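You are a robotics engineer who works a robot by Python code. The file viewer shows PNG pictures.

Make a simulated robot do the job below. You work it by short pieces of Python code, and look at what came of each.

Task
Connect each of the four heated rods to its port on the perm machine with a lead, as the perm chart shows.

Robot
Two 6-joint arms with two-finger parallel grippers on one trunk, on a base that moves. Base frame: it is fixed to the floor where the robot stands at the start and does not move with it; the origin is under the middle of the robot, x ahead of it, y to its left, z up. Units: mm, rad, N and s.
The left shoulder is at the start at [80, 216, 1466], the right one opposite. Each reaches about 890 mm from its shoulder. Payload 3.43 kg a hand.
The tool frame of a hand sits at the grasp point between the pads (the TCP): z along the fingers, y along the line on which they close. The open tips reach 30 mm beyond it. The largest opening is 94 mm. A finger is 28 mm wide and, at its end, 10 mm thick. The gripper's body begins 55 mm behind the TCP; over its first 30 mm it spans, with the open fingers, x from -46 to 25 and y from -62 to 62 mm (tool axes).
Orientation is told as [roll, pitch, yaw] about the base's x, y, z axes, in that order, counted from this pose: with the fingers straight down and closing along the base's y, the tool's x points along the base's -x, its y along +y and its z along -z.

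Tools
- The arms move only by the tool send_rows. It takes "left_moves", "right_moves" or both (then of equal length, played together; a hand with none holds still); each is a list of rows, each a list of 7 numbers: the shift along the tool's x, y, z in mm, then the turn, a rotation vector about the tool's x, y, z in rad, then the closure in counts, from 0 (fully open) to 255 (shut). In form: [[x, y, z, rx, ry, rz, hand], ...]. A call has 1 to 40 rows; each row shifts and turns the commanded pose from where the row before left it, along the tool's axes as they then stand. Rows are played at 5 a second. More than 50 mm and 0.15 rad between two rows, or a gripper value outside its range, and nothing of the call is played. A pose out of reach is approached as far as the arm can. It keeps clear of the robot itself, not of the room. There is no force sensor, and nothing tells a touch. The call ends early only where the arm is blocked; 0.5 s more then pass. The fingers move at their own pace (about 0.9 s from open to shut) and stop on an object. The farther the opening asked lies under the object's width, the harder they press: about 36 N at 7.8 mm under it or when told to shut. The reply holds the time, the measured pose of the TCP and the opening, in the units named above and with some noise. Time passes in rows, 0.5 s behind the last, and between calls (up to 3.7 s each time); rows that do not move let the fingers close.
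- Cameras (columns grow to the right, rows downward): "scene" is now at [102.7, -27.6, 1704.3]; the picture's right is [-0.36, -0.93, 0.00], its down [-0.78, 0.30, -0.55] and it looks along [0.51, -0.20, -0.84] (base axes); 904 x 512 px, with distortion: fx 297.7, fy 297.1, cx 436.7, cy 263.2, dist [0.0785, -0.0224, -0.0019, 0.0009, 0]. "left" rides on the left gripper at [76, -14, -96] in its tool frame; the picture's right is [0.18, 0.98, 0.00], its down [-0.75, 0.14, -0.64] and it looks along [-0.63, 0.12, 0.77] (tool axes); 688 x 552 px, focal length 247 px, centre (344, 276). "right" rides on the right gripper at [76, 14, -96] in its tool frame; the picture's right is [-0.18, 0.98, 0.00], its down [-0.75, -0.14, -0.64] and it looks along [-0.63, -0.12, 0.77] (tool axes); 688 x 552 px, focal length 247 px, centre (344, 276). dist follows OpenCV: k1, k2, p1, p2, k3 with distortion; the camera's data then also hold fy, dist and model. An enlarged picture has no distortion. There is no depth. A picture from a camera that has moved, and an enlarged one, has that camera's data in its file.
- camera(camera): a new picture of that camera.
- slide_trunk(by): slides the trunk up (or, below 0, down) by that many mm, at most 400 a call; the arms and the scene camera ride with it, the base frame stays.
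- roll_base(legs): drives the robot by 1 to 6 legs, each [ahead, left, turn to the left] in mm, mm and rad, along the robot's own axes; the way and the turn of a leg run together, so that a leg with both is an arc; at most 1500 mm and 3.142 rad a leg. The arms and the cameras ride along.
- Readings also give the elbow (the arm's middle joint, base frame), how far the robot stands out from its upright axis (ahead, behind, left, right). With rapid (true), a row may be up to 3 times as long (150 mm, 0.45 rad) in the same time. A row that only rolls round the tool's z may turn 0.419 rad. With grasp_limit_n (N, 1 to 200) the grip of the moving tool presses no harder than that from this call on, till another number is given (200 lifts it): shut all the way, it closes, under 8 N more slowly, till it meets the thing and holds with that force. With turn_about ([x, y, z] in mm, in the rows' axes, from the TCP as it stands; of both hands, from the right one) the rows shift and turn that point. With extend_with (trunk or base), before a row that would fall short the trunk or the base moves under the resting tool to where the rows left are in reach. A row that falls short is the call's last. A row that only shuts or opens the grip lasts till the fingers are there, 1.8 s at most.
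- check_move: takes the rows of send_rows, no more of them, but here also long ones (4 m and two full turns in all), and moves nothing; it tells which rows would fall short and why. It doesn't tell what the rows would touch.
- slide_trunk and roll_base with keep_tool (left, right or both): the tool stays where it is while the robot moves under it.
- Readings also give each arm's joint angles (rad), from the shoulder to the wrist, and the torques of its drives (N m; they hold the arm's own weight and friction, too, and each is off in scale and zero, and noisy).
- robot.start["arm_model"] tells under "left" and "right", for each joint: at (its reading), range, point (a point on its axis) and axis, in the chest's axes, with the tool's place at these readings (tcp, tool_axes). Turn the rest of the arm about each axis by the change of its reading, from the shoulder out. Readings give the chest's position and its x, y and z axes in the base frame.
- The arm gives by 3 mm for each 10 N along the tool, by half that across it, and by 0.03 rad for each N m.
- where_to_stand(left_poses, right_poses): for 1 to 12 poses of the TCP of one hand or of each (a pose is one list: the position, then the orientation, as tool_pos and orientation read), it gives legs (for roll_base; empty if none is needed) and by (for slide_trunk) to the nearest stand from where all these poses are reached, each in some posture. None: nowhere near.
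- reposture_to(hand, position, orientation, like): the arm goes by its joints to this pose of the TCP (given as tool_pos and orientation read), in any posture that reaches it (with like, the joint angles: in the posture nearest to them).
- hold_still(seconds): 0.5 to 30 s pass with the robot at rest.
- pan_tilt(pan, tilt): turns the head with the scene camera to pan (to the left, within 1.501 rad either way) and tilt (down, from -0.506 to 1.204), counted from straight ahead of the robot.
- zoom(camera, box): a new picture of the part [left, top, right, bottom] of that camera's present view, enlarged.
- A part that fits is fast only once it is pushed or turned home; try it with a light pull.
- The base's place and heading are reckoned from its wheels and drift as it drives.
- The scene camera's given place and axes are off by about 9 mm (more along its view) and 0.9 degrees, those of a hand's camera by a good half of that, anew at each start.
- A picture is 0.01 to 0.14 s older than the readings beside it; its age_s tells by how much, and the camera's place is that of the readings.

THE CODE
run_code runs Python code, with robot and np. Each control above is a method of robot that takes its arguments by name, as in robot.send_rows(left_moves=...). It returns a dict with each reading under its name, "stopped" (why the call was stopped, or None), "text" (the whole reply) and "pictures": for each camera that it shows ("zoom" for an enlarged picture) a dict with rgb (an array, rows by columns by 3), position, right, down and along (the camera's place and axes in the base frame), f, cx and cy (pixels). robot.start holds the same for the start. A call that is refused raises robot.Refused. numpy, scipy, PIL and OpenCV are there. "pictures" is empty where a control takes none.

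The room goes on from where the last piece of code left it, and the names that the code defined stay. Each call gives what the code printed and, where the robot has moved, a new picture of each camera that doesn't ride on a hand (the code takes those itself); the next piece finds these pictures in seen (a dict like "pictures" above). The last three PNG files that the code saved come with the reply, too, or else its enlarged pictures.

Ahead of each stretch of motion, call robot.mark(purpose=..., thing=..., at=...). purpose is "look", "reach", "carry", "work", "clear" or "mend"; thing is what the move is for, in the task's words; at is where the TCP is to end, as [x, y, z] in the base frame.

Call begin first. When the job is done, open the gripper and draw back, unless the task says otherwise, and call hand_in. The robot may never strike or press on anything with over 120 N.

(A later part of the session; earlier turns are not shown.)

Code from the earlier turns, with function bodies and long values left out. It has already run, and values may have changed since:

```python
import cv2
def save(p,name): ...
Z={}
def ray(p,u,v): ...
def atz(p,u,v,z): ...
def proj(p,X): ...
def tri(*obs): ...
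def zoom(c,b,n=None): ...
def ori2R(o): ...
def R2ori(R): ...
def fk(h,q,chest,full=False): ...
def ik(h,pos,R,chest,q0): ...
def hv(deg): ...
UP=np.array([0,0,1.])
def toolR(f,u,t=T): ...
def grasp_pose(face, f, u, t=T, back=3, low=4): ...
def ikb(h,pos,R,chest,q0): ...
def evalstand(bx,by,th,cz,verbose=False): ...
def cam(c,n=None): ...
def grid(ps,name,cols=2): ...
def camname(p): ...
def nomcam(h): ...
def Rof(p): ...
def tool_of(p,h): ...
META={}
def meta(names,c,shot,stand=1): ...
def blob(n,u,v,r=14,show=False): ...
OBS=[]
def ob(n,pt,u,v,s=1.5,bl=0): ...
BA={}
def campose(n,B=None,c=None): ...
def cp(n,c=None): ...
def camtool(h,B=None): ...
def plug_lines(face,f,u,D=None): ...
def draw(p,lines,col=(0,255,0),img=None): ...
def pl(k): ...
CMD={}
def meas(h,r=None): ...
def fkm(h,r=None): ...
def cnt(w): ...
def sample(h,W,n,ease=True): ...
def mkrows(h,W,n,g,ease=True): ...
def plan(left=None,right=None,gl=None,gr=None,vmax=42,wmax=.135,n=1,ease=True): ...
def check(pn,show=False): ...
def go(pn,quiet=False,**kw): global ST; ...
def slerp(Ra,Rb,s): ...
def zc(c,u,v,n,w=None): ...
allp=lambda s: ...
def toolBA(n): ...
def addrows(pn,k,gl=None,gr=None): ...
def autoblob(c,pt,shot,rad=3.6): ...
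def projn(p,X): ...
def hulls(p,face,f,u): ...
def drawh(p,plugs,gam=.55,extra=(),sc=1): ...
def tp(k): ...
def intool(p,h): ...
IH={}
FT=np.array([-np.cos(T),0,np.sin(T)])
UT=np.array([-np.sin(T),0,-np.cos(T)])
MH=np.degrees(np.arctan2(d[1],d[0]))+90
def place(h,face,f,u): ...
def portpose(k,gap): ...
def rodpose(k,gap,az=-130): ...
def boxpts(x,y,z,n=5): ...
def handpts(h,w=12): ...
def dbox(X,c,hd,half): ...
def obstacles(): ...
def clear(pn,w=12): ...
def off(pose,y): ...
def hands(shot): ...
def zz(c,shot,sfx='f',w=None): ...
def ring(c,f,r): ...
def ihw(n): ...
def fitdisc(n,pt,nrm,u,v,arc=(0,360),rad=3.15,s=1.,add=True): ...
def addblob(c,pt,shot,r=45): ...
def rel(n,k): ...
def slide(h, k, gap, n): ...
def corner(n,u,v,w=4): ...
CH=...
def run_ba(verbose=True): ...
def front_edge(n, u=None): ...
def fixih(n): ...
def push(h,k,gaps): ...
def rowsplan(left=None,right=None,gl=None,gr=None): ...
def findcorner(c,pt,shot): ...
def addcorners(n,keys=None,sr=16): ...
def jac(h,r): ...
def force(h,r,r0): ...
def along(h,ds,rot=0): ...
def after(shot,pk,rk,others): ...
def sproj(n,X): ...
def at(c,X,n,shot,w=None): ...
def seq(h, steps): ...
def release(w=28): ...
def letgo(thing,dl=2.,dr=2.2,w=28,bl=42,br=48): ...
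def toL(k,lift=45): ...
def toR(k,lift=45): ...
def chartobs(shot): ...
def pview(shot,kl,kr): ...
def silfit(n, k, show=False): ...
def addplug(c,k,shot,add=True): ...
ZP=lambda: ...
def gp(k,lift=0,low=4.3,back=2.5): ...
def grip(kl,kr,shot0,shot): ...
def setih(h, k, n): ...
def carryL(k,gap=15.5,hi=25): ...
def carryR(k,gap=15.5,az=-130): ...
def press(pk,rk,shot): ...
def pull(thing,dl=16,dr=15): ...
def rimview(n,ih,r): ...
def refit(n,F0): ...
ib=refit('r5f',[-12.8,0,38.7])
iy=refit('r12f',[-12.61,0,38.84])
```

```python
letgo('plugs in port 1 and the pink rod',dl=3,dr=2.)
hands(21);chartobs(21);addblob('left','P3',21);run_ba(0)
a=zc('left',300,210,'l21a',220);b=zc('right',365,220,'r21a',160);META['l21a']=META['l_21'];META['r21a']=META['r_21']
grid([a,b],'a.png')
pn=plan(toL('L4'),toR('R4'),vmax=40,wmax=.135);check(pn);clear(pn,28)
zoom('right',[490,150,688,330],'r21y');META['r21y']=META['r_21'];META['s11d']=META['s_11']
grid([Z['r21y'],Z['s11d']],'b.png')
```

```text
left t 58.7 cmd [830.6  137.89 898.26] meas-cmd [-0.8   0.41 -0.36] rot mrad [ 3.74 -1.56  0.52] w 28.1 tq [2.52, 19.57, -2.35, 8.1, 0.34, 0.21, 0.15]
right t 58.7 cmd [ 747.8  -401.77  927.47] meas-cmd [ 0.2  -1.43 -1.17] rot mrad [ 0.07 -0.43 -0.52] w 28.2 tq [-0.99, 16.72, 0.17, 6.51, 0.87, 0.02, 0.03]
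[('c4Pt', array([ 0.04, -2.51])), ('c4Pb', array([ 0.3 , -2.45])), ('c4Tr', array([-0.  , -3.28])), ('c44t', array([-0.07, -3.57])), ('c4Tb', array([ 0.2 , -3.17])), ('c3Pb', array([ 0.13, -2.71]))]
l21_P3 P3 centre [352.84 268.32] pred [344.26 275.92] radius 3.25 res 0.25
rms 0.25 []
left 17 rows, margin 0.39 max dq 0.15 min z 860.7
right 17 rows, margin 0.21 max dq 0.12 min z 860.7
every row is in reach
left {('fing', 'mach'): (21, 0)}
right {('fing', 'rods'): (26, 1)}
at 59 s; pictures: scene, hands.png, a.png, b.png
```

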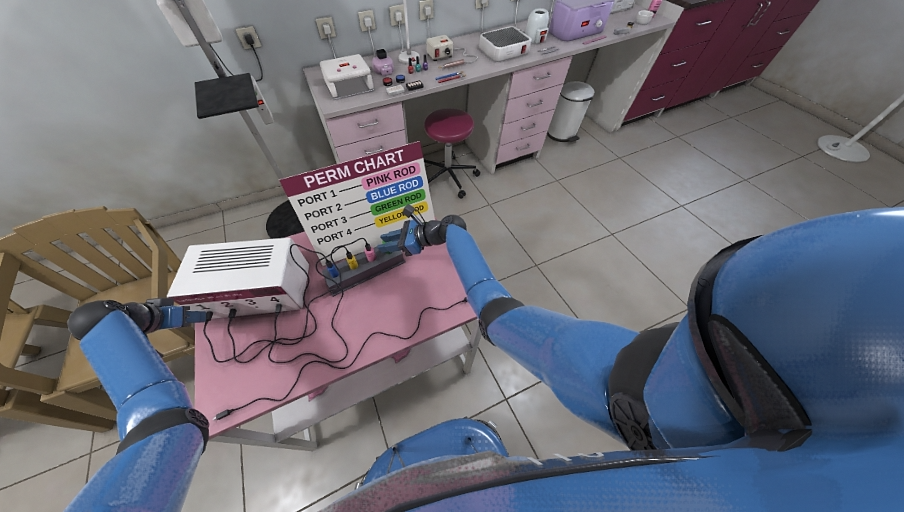

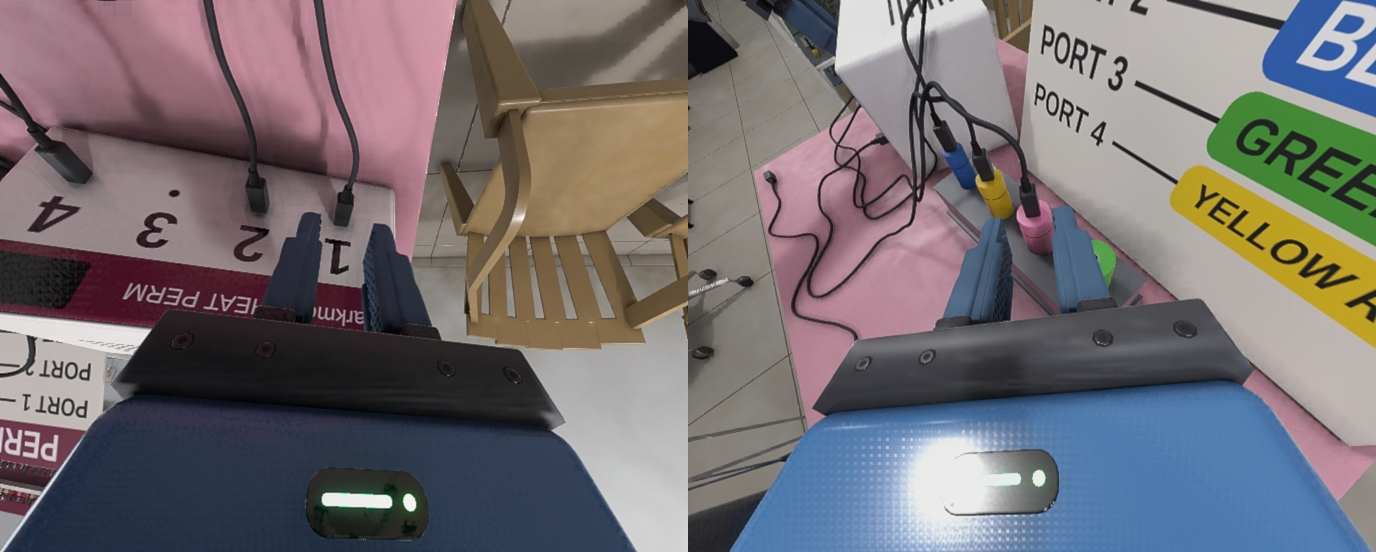

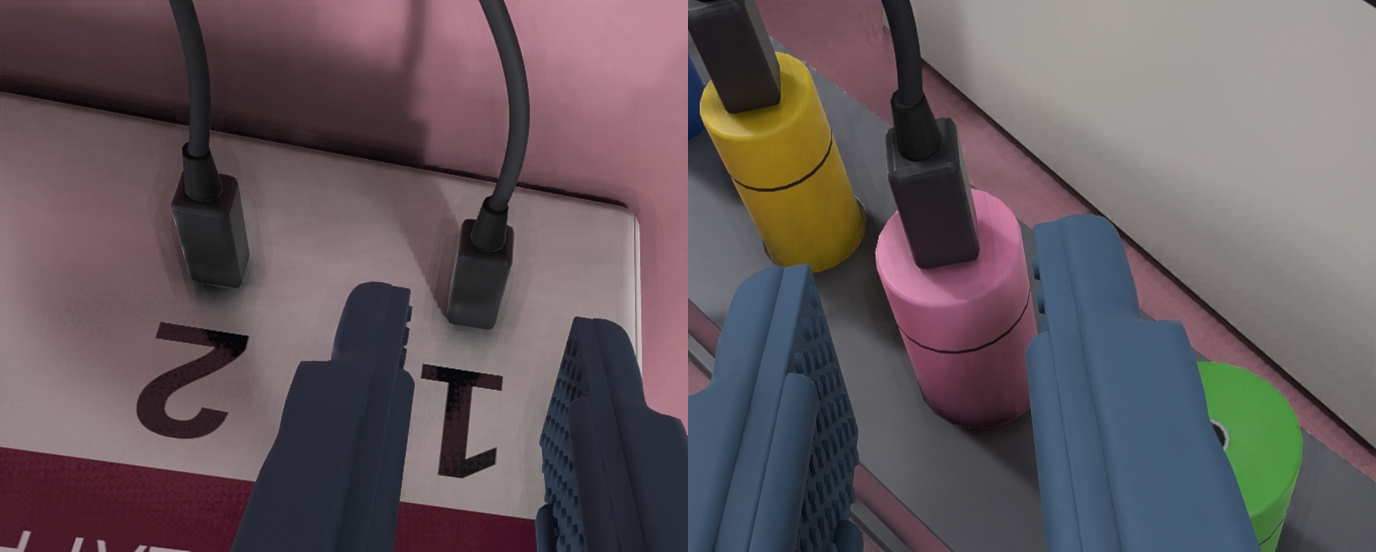

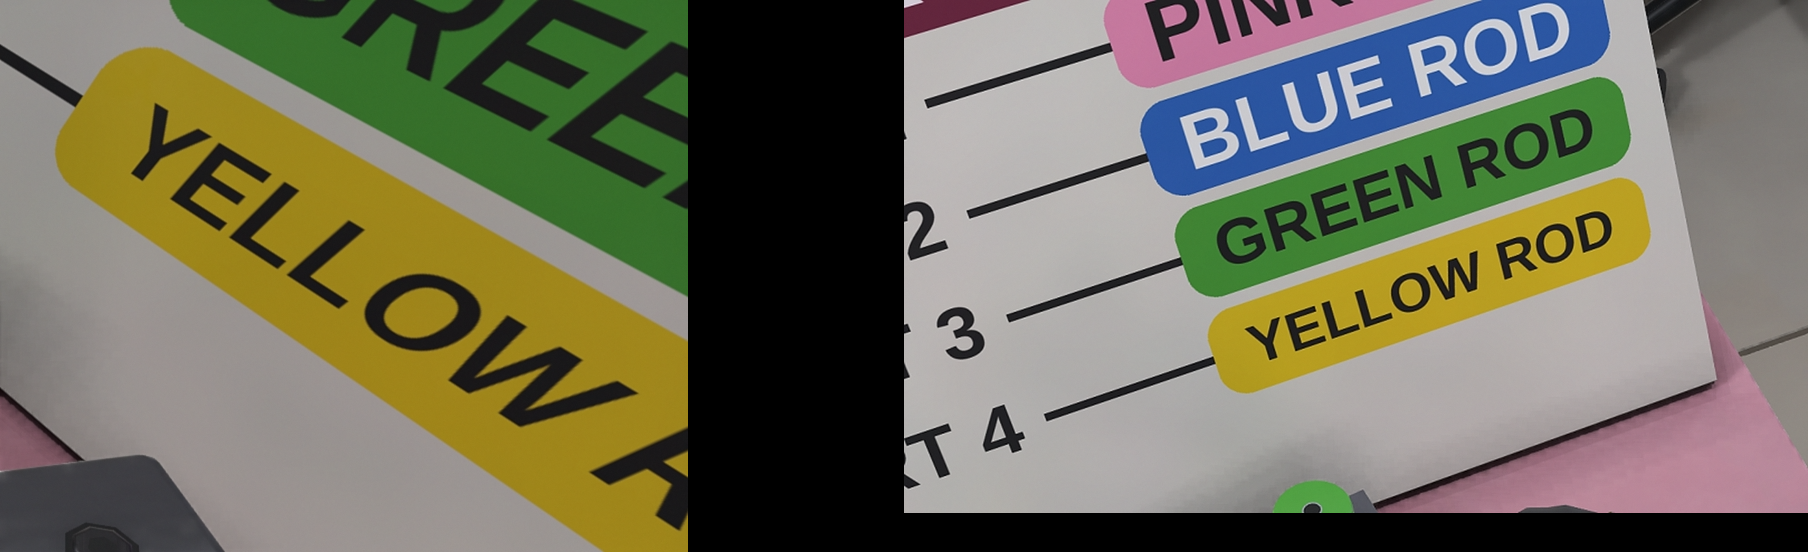

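```python
def onplane(p,u,v,P0,N):
    o,d=ray(p,u,v);return o+d*((P0-o)@N)/(d@N)
X=np.array([BA[k] for k in CH]);NCH=np.linalg.svd(X-X.mean(0))[2][2];print(NCH)
CY={}
for k,uv in dict(yE=(170,198),yL1=(230,236),yL2=(287,272),yW=(448,378)).items():
    c=corner('r21y',*uv,5);BA[k]=onplane(cp('r21y'),*c,X.mean(0),NCH);OBS.append(('r21y',k,c[0],c[1],.7));CY[k]=1;print(k,np.array(c)-uv)
crops=[]
for n in('s11d','s17_green'):
    for k in CY:
        uv=proj(cp(n),BA[k]);c=corner(n,*uv,3);print(n,k,np.array(c)-uv);OBS.append((n,k,c[0],c[1],.8))
META['l9a']=META['l_9'];META['l15a']=META['l_15']
CD={}
for k,(n,uv) in dict(d2a=('l21a',(160,322)),d2b=('l21a',(249,336)),d1a=('l21a',(423,365)),d1b=('l21a',(502,376)),d4a=('l15a',(274,448)),d4b=('l15a',(306,452)),d4c=('l15a',(379,493))).items():
    c=corner(n,*uv,4);CD[k]=onplane(cp(n),*c,BA['P3'],hv(MH));print(k,np.array(c)-uv,CD[k],'height',CD[k][2]-BA['P3'][2],'along',(CD[k]-BA['P3'])@hv(MH+90))
for k,uv in dict(d2a=(262,446),d2b=(375,462)).items():
    c=corner('l9a',*uv,4);x=onplane(cp('l9a'),*c,BA['P3'],hv(MH));print(k,x-CD[k]);CD[k]=x
run_ba(1)
robot.mark(purpose='reach',thing='both plugs of the fourth lead',at=[float(x) for x in gp('L4')[0]])
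go(pn);hands(22);pview(22,'L4','R4')
```

```text
[-0.92  0.13  0.38]
yE [0.3  0.89]
yL1 [-0.76  1.36]
yL2 [-0.13  2.94]
yW [0.35 2.19]
s11d yE [0.46 0.29]
s11d yL1 [0.59 0.43]
s11d yL2 [0.58 0.42]
s11d yW [0.73 0.4 ]
s17_green yE [0.71 0.37]
s17_green yL1 [0.74 0.39]
s17_green yL2 [-1.39 -0.34]
s17_green yW [0.91 0.33]
d2a [ 0.87 -0.07] [840.04  53.28 848.38] height 17.987345534321094 along 52.25133731425527
d2b [-0.2   0.01] [848.97  71.25 848.45] height 18.05607486753945 along 72.31539679442437
d1a [-0.13 -0.9 ] [867.31 108.18 848.65] height 18.25616840429086 along 113.5528991895227
d1b [0.83 0.74] [876.05 125.77 848.67] height 18.275049557322063 along 133.19122430747998
d4a [ 0.35 -0.79] [785.9  -55.7  848.67] height 18.268478500864035 along -69.43500886950035
d4b [-0.35  0.04] [788.33 -50.79 848.68] height 18.279618375922496 along -63.962114153715405
d4c [-0.37 -0.25] [794.23 -38.93 854.67] height 24.270070727379448 along -50.71038190934105
d2a [-0.06 -0.13 -0.03]
d2b [-0.04 -0.08 -0.06]
cam_left [ 1.03  1.74  0.73 10.14 -7.59  4.12] +- [0.2  0.43 0.38 1.95 1.14 0.7 ]
cam_right [ 0.93  2.95  0.42 -4.57 -2.78 -0.22] +- [0.29 0.45 0.46 1.59 1.67 1.11]
cam_scene [ 1.71 -3.81 10.69  9.93 -8.11  9.09] +- [1.62 2.07 1.14 2.05 1.66 0.97]
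P1 [871.7  117.51 830.41] +- [0.35 0.29 0.38]
P4 [789.34 -49.04 830.4 ] +- [0.29 0.28 0.39]
green [ 792.3  -408.14  876.86] +- [0.45 0.38 0.5 ]
blue [ 799.57 -222.24  876.83] +- [0.35 0.32 0.47]
rms 0.27 []
left t 62.6 cmd [592.64 144.29 860.66] meas-cmd [ 0.76  1.21 -0.96] rot mrad [ 2.55 -1.2  -3.03] w 28.1 tq [2.89, 9.54, -1.8, 8.31, -0.44, 0.07, 0.08]
right t 62.6 cmd [ 521.86 -524.54  860.66] meas-cmd [-0.26 -1.16 -4.26] rot mrad [-5.16 -3.95  4.3 ] w 28.2 tq [-0.69, 9.07, 0.52, 6.64, -0.4, -0.14, 0.12]
at 63 s; pictures: scene, hands.png, a.png
```

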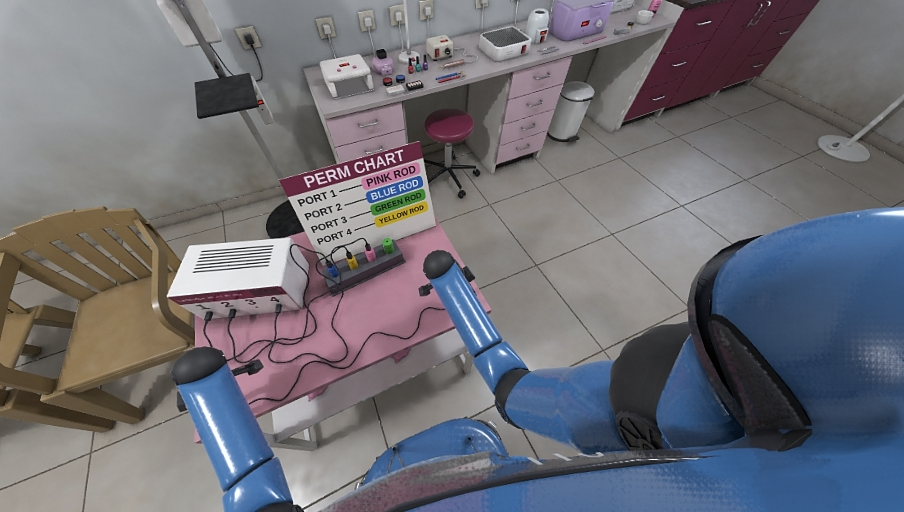

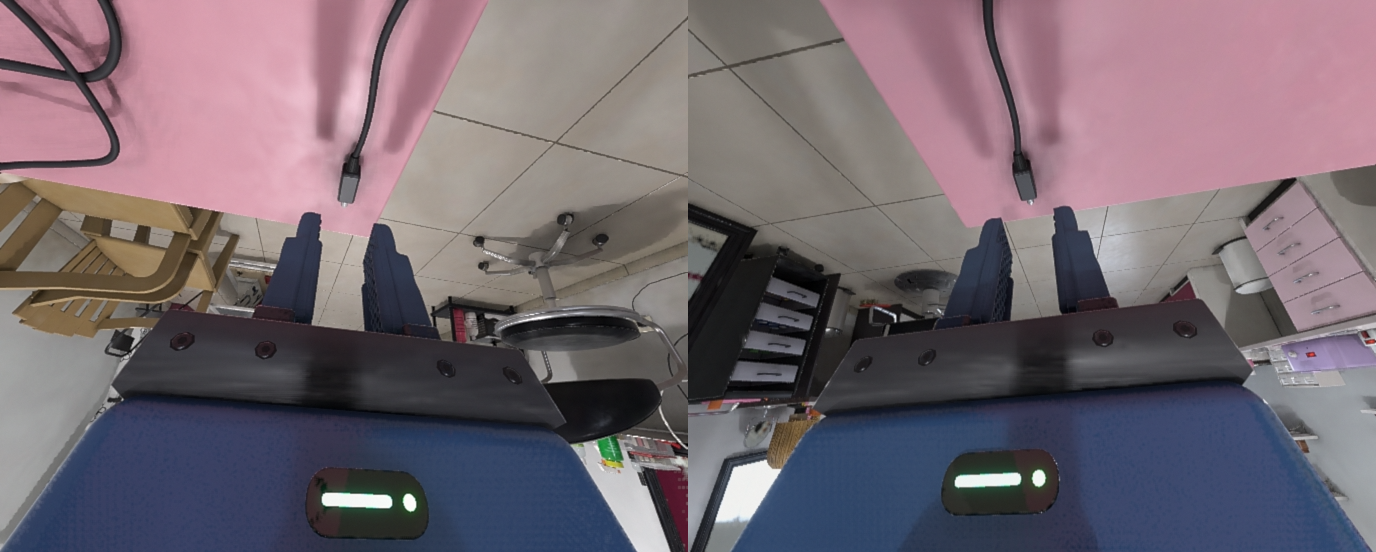

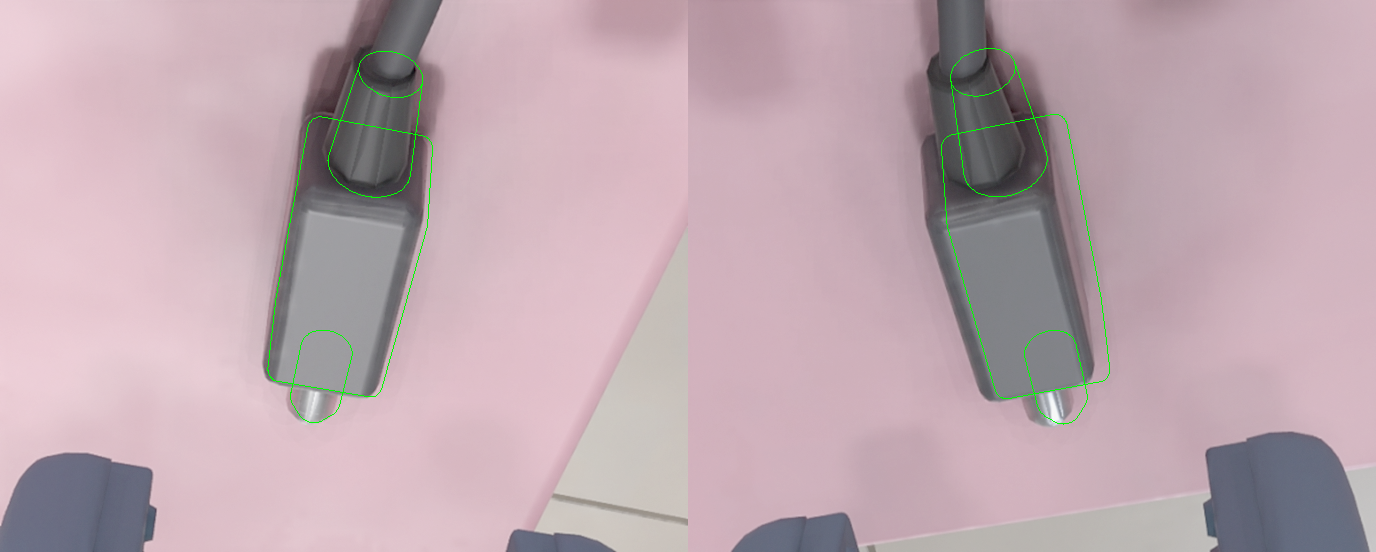

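```python
OBS[:]=[o for o in OBS if not(o[0]=='s17_green' and o[1]=='yL2')]
ns=[(addplug(c,k,22),k) for c,k in(('left','L4'),('right','R4'))]
run_ba(0);print(BA['shot_l22'],BA['shot_r22'])
for h,n in(('left','l_22'),('right','r_22')):print(toolBA(n)[0],tool_of(Z[n],h)[0],meas(h)[0],fkm(h)[0],CMD[h][0])
Z['s_22']=cam('scene');META['s_22']=('scene','s22',1)
for k in('green','P3'):
    n='s22_'+k;at('scene',BA[k],n,22);u,v=proj(cp(n),BA[k]);u,v=blob(n,u,v,13);print(k,np.array([u,v])-proj(cp(n),BA[k]));OBS.append((n,k,u,v,.5))
pview(22,'L4','R4');save(zoom('scene',[160,210,500,450]),'all.png')
```

```text
l22_L4 L4 shift [-4.    1.23] turn -0.5 score 4.46
r22_R4 R4 shift [-12.43   1.89] turn -0.2 score 3.45
rms 0.25 []
[-0.4  -0.09 -0.11 -0.05  0.09  0.1 ] [ 1.16 -0.23  0.   -0.05 -0.21  0.26]
[593.02 144.63 860.07] [593.44 144.72 860.18] [593.4 145.5 859.7] [591.99 145.52 860.89] [592.64 144.29 860.66]
[ 522.37 -524.94  858.05] [ 521.17 -524.7   858.05] [ 521.6 -525.7  856.4] [ 521.81 -525.4   858.96] [ 521.86 -524.54  860.66]
green [-0.26  0.55]
P3 [-0.32  0.01]
at 63 s; pictures: a.png, all.png
```

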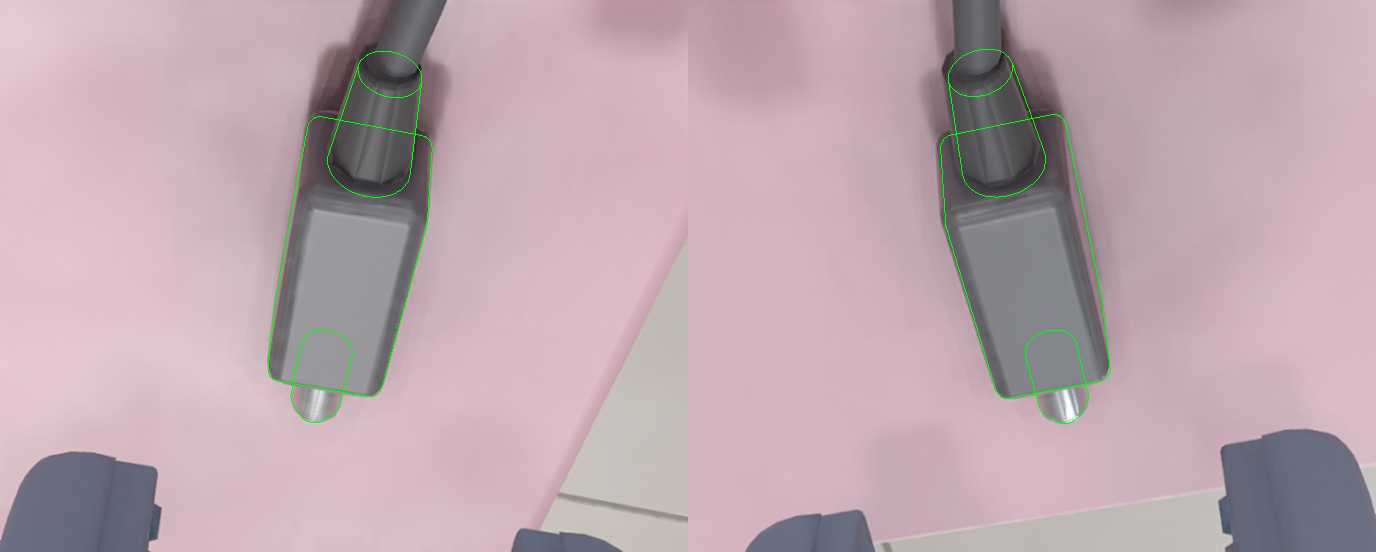

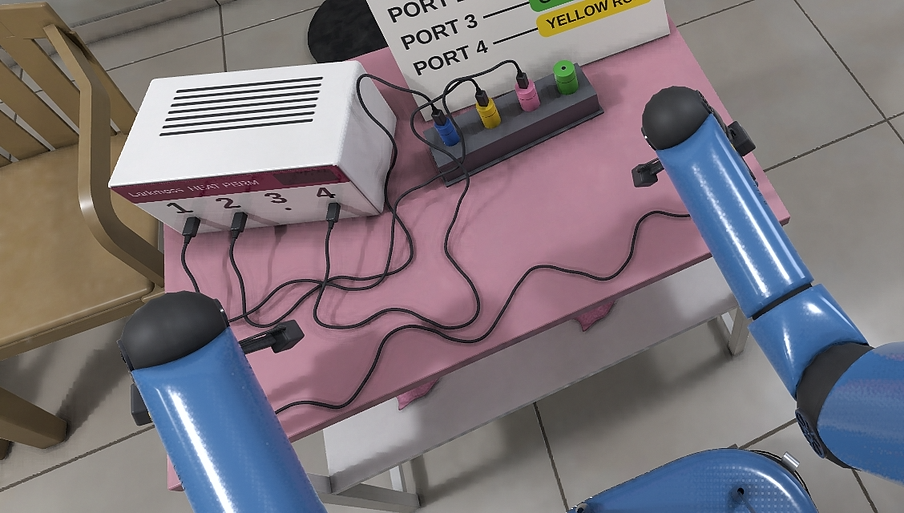

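```python
grip('L4','R4',22,23)
for h,n in(('left','l_23'),('right','r_23')):
    p=toolBA(n)[0];m=(p+meas(h)[0]+fkm(h)[0]+CMD[h][0])/4;print(p,meas(h)[0],fkm(h)[0],CMD[h][0]);BA['shot_'+META[n][1]]=np.r_[m-p,0,0,0]
setih('left','L4','l23f');setih('right','R4','r23f')
grid([drawh(cp('l23f'),[ihw('l23f')]),drawh(cp('r23f'),[ihw('r23f')])],'a.png')
CMD['left']=toolBA('l23f');CMD['right']=toolBA('r23f')
pn=plan(carryL('P3',hi=30),carryR('green'),vmax=36,wmax=.125);check(pn);clear(pn)
print(pn['left'][1][::2],pn['right'][1][::2])
```

```text
left t 64.5 cmd [592.67 144.34 815.7 ] meas-cmd [-0.07  1.46 -1.4 ] rot mrad [ 0.15 -4.58 -1.72] w 11.2 tq [2.36, 10.09, -2.05, 8.1, -0.52, -0.03, 0.12]
right t 64.5 cmd [ 521.57 -524.51  815.7 ] meas-cmd [ 0.63  0.11 -1.7 ] rot mrad [1.85 4.35 1.07] w 11.0 tq [-0.73, 10.23, 0.49, 6.4, -0.52, -0.1, 0.08]
[593.55 145.58 814.11] [592.6 145.8 814.3] [592.05 145.34 815.87] [592.67 144.34 815.7 ]
[ 522.55 -524.12  816.55] [ 522.2 -524.4  814. ] [ 520.77 -525.29  816.17] [ 521.57 -524.51  815.7 ]
prior [-12.5    0.13  36.96]
left [-13.42   0.    37.05] (np.float64(371.4811810130807), np.float64(371.4812738598753)) height 787.0718335826842
prior [-13.21  -0.21  37.62]
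right [-13.52   0.    37.65] (np.float64(365.82757703100566), np.float64(365.8276479223432)) height 787.1412440807574
left 22 rows, margin 0.48 max dq 0.13 min z 815.0
right 22 rows, margin 0.21 max dq 0.11 min z 815.6
every row is in reach
left {('fing', 'table'): (2, 0), ('fing', 'mach'): (18, 22), ('body', 'mach'): (25, 22)}
right {('fing', 'table'): (2, 0), ('fing', 'rods'): (19, 22)}
[[592.72 145.27 815.  ]
 [597.68 141.98 830.53]
 [610.67 133.37 854.14]
 [625.75 123.38 868.43]
 [641.93 112.65 879.39]
 [659.24 101.19 886.27]
 [677.67  88.96 888.31]
 [696.85  75.63 884.89]
 [717.46  61.18 877.62]
 [740.75  45.94 868.85]
 [766.25  31.41 861.27]
 [778.    25.76 858.35]] [[ 521.77 -524.58  815.6 ]
 [ 526.71 -522.85  833.83]
 [ 541.72 -517.37  866.69]
 [ 562.85 -509.12  893.28]
 [ 588.04 -499.03  916.62]
 [ 615.96 -488.    934.23]
 [ 645.27 -476.89  943.63]
 [ 677.09 -466.26  944.54]
 [ 715.66 -455.38  944.54]
 [ 750.54 -444.24  944.54]
 [ 769.84 -433.84  935.5 ]
 [ 773.97 -429.97  920.54]]
at 65 s; pictures: scene, hands.png, a.png
```

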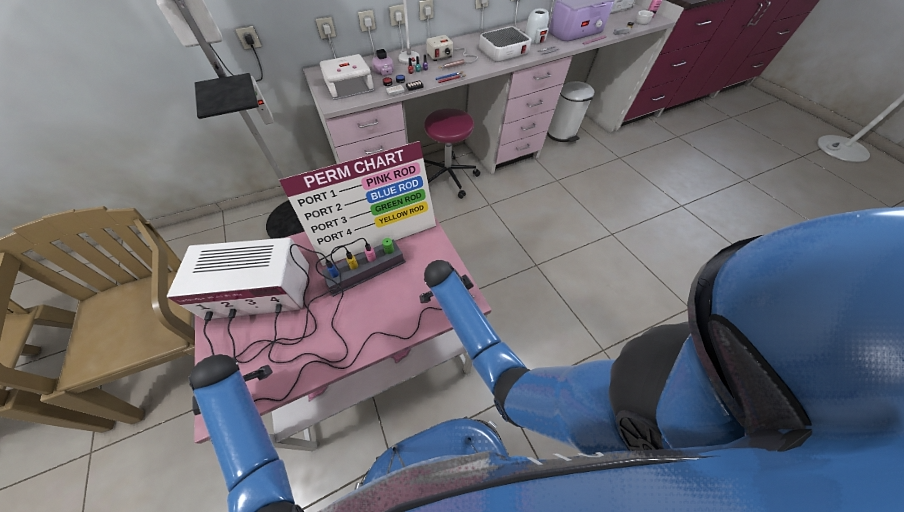

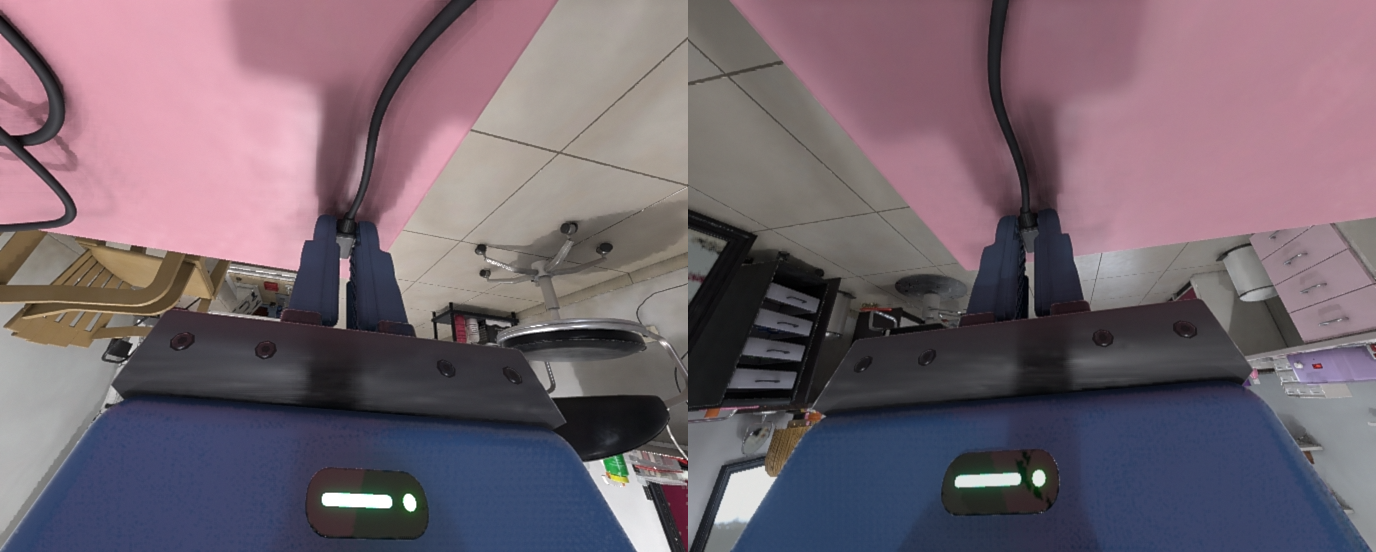

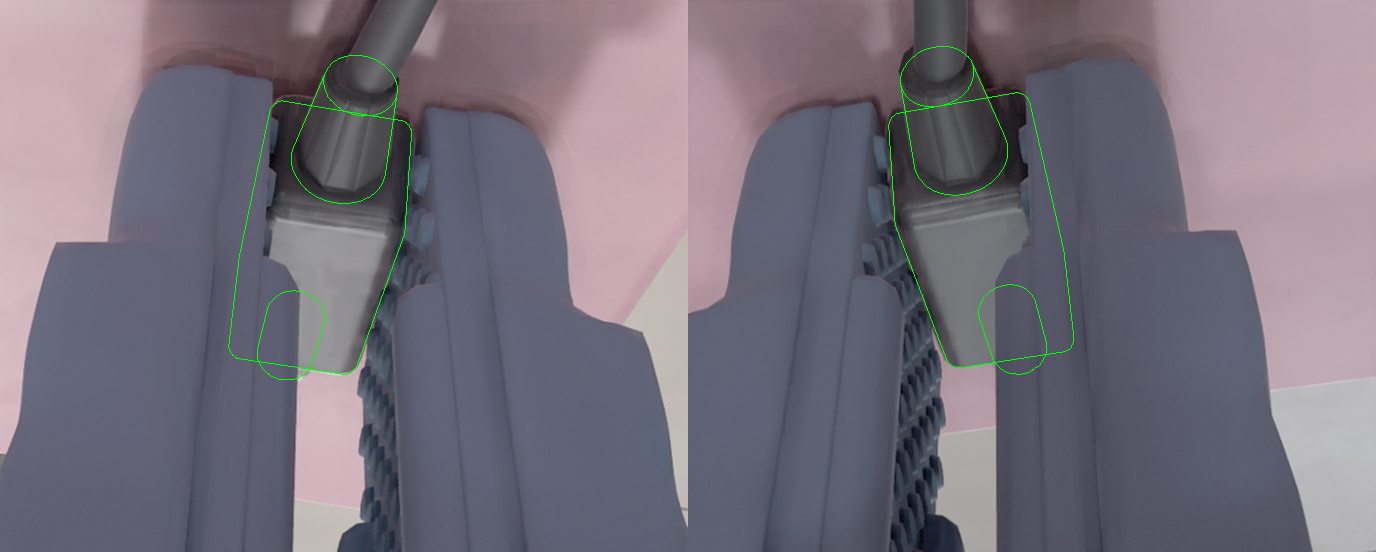

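```python
robot.mark(purpose='carry',thing='fourth lead to port 3 and the green rod',at=[float(x) for x in portpose('P3',0)[0]])
go(pn);hands(24);zz('left',24);zz('right',24)
grid([drawh(cp('l24f'),[ihw('l24f')],extra=[ring(BA['P3'],hv(MH),3.25)]),drawh(cp('r24f'),[ihw('r24f')],extra=[ring(BA['green'],UP,3.25),ring(BA['green'],UP,14.5)])],'a.png')
save(zoom('scene',[160,210,500,450]),'all.png')
```

```text
left t 69.4 cmd [778.    25.76 858.35] meas-cmd [-0.6   1.14 -0.15] rot mrad [ 0.52 -1.    6.49] w 11.2 tq [2.66, 15.66, -1.73, 8.65, 0.24, 0.3, 0.13]
right t 69.4 cmd [ 773.97 -429.97  920.54] meas-cmd [-1.17 -1.13 -0.24] rot mrad [-0.18 -2.6  -2.61] w 11.0 tq [-0.94, 17.89, 0.3, 6.6, 0.82, -0.33, 0.07]
at 70 s; pictures: scene, hands.png, a.png, all.png
```

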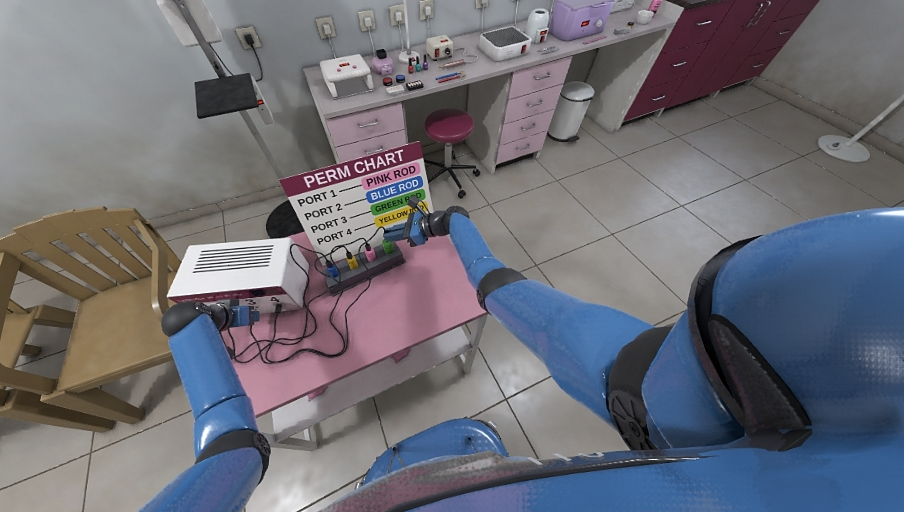

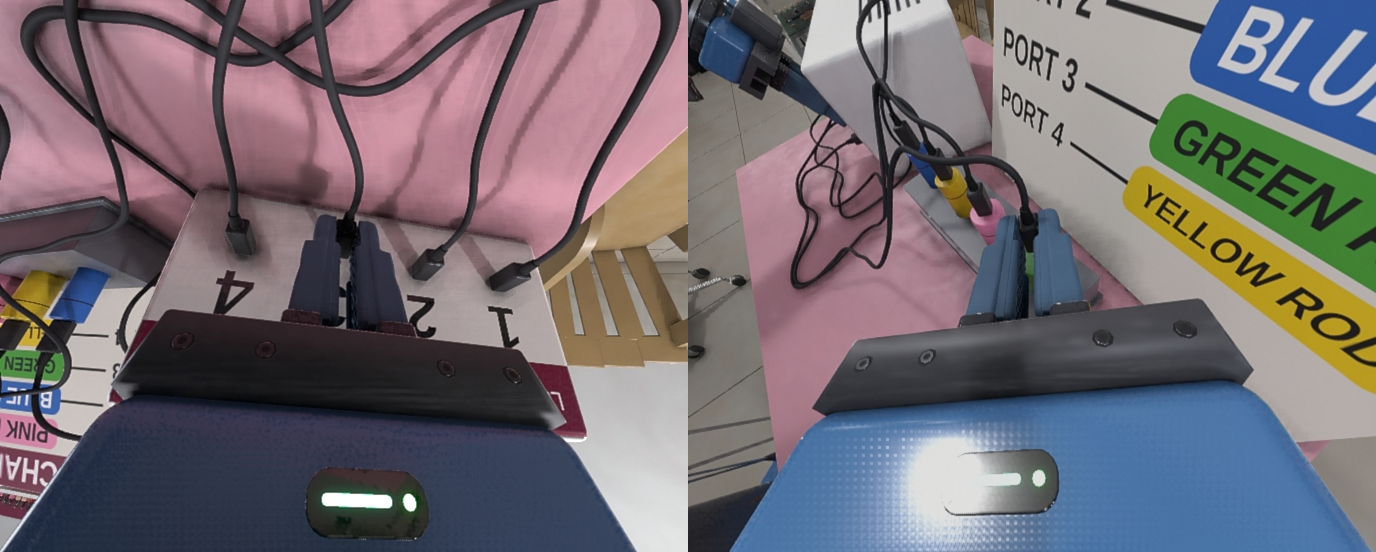

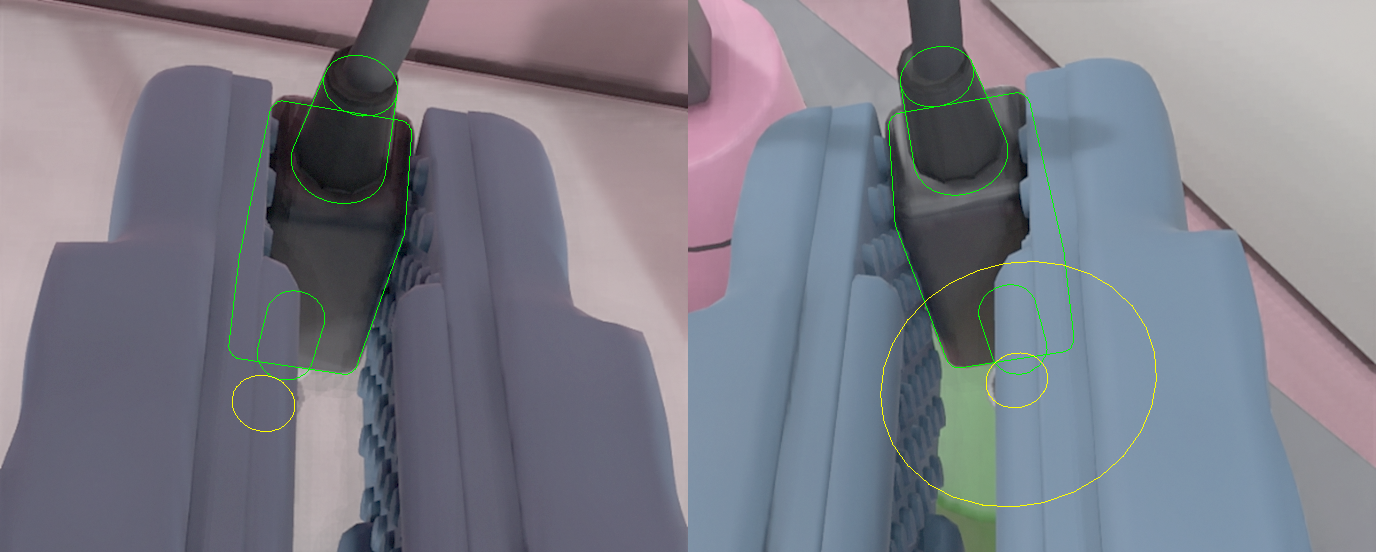

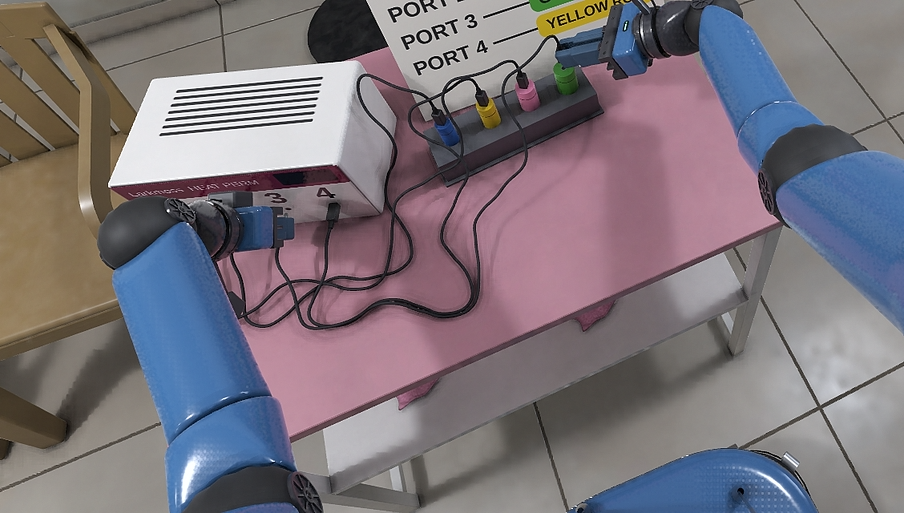

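```python
SRC=dict(d2a=[('l21a',(160,322)),('l9a',(262,446))],d2b=[('l21a',(249,336)),('l9a',(375,462))],d1a=[('l21a',(423,365))],d1b=[('l21a',(502,376))],d4a=[('l15a',(274,448))],d4b=[('l15a',(306,452))],d4c=[('l15a',(379,493))])
for k,L in SRC.items():
    BA[k]=CD[k]
    for n,uv in L:c=corner(n,*uv,4);OBS.append((n,k,c[0],c[1],.8))
def digits(shot):
    for sfx,ks in(('d4',['d4a','d4b','d4c']),('d1',['d2a','d2b','d1a','d1b'])):
        n='l%s%s'%(shot,sfx);at('left',np.mean([BA[k] for k in ks],0),n,shot,170);addcorners(n,ks,sr=12)
def yellowobs(shot):
    n='r%sy'%shot;at('right',np.mean([BA[k] for k in CY],0),n,shot,190);addcorners(n,list(CY),sr=12)
digits(24);chartobs(24);yellowobs(24)
Z['s_24']=cam('scene');META['s_24']=('scene','s24',1)
n='s24_P3';at('scene',BA['P3'],n,24);u,v=proj(cp(n),BA['P3']);u,v=blob(n,u,v,13);print(np.array([u,v])-proj(cp(n),BA['P3']));OBS.append((n,'P3',u,v,.5))
at('scene',np.array([905,-300,890]),'s24c',24,110);addcorners('s24c',sr=6)
run_ba(0);fixih('l24f');fixih('r24f');rel('l24f','P3');rel('r24f','green');print(BA['shot_l24'],BA['shot_r24']);print([round((BA[k]-BA['P3'])@hv(MH),2) for k in SRC])
at('scene',BA['P3'],'s24p',24,40);at('scene',BA['green']+[0,0,15],'s24q',24,40)
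zc('left',341,258,'l24g',45);zc('right',345,262,'r24g',45);META['l24g']=META['l_24'];META['r24g']=META['r_24']
grid([drawh(cp('l24g'),[ihw('l24f')],extra=[ring(BA['P3'],hv(MH),3.25),ring(BA['P3'],hv(MH),3.9)]),drawh(cp('r24g'),[ihw('r24f')],extra=[ring(BA['green'],UP,3.25),ring(BA['green'],UP,3.9),ring(BA['green'],UP,14.5)])],'a.png')
grid([drawh(cp('s24q'),[ihw('r24f')],extra=[ring(BA['green'],UP,3.25)]),drawh(cp('s24p'),[ihw('l24f')],extra=[ring(BA[k],hv(MH),3.25) for k in('P3',)])],'b.png',1)
```

```text
[('d4a', array([ 1.16, -7.5 ])), ('d4b', array([ 1.87, -7.39])), ('d4c', array([ 1.63, -7.45]))]
[('d2a', array([ 0.53, -5.52])), ('d2b', array([ 0.71, -5.56])), ('d1a', array([ 0.5, -5.5])), ('d1b', array([ 0.64, -5.33]))]
[('c4Pt', array([4.02, 2.38])), ('c4Pb', array([3.95, 2.28])), ('c4Tr', array([5.  , 3.27])), ('c44t', array([5.33, 3.48])), ('c4Tb', array([4.57, 2.96])), ('c3Pb', array([4.84, 2.4 ]))]
[('yE', array([6.06, 3.77])), ('yL1', array([6.53, 3.87])), ('yL2', array([6.8 , 4.07])), ('yW', array([8., 3.]))]
[-0.13  0.17]
[('c4Pt', array([0.05, 0.03])), ('c4Pb', array([0.23, 0.13])), ('c4Tr', array([ 0.07, -0.17])), ('c44t', array([ 0.14, -0.1 ])), ('c4Tb', array([ 0.33, -0.18])), ('c3Pb', array([0.13, 0.07]))]
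rms 0.25 []
l24f front edge 371.1 371.2 shift -0.01 (np.float64(371.10814310687084), np.float64(371.1105953802386))
r24f front edge 366.6 365.5 shift 0.11 (np.float64(366.61600109363684), np.float64(366.55779116112717))
l24f P3 target in plug frame (f,s,u) [15.87 -1.04 -0.08] axis err mrad (s,u) [-5.35 -1.62]
r24f green target in plug frame (f,s,u) [17.42 -0.74 -1.55] axis err mrad (s,u) [-0.03  0.25]
[ 0.67 -0.15  0.72 -0.18 -0.18  0.07] [-0.2   1.02  0.35 -0.2  -0.07  0.11]
[np.float64(0.1), np.float64(0.06), np.float64(0.04), np.float64(0.03), np.float64(0.71), np.float64(0.92), np.float64(0.81)]
at 70 s; pictures: a.png, b.png
```

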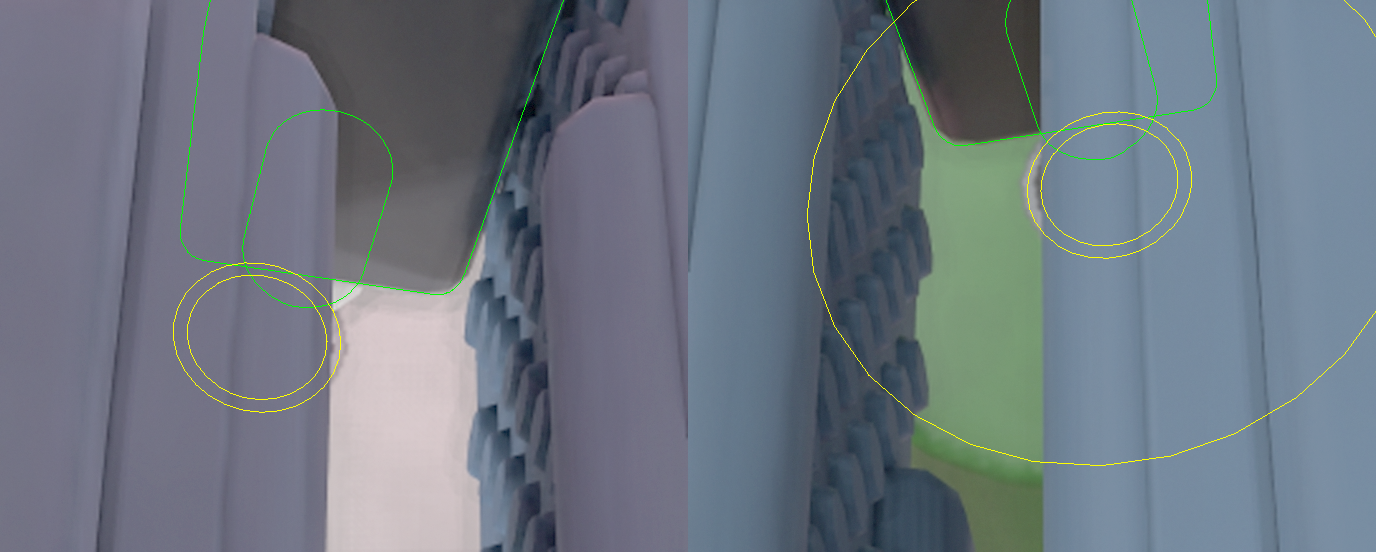

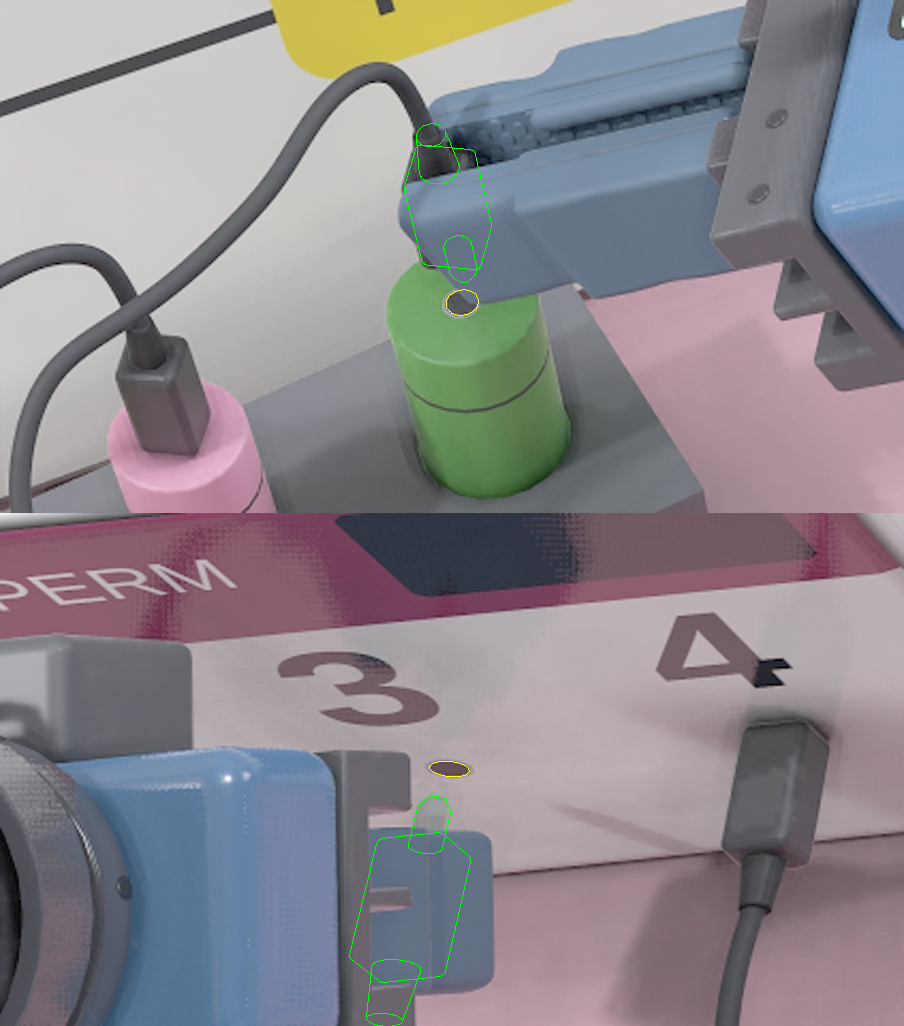

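```python
IH['left']=(IH['left'][0]+[0,-.25,0],FT,UT);IH['right']=(IH['right'][0]+[0,.2,0],FT,UT)
press('P3','green',24)
def after2(shot):
    hands(shot);digits(shot);chartobs(shot);yellowobs(shot);a=zz('left',shot);b=zz('right',shot);run_ba(0);rel(a,'P3');rel(b,'green')
    at('scene',BA['green']+[0,0,10],'s%sq'%shot,shot,45);at('scene',BA['P3'],'s%sp'%shot,shot,50)
    grid([drawh(cp(a),[ihw(a)]),drawh(cp(b),[ihw(b)]),rimview(b,IH['right'],14.5)[:552]],'a.png',3);grid([drawh(cp('s%sq'%shot),[]),drawh(cp('s%sp'%shot),[])],'b.png',1)
after2(25)
```

```text
left t 72.1 cmd [803.15  13.3  857.9 ] meas-cmd [-11.65   5.1   -0.1 ] rot mrad [ 6.5  19.61 -4.85] w 11.2 tq [-1.99, 25.23, -1.91, 12.42, 2.15, 3.64, 0.23]
right t 72.1 cmd [ 774.06 -429.45  892.38] meas-cmd [-1.06  0.35 11.52] rot mrad [ 10.65 -28.06  -4.63] w 11.0 tq [-1.54, 5.13, 0.32, -1.75, -2.69, 0.58, -0.01]
[18.18 -8.16 -0.84] [  0.16   0.93 -20.83]
[('d4a', array([0.97, 0.47])), ('d4b', array([1.03, 0.51])), ('d4c', array([1.22, 0.54]))]
[('d2a', array([ 1.81, -0.36])), ('d2b', array([ 2.25, -0.33])), ('d1a', array([ 2.29, -0.95])), ('d1b', array([ 2.22, -1.44]))]
[('c4Pt', array([-1.72, -1.72])), ('c4Pb', array([-1.49, -1.37])), ('c4Tr', array([-1.67, -1.61])), ('c44t', array([-1.59, -1.6 ])), ('c4Tb', array([-1.6 , -1.31])), ('c3Pb', array([-1.71, -2.22]))]
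[('yE', array([-0.76, -0.61])), ('yL1', array([-0.48, -0.5 ])), ('yL2', array([-0.38, -0.33])), ('yW', array([4.68, 3.07]))]
rms 0.28 []
l25f P3 target in plug frame (f,s,u) [0.04 0.3  0.03] axis err mrad (s,u) [-0.19  5.36]
r25f green target in plug frame (f,s,u) [0.75 0.32 0.64] axis err mrad (s,u) [-15.23  14.12]
at 72 s; pictures: scene, hands.png, b.png
```

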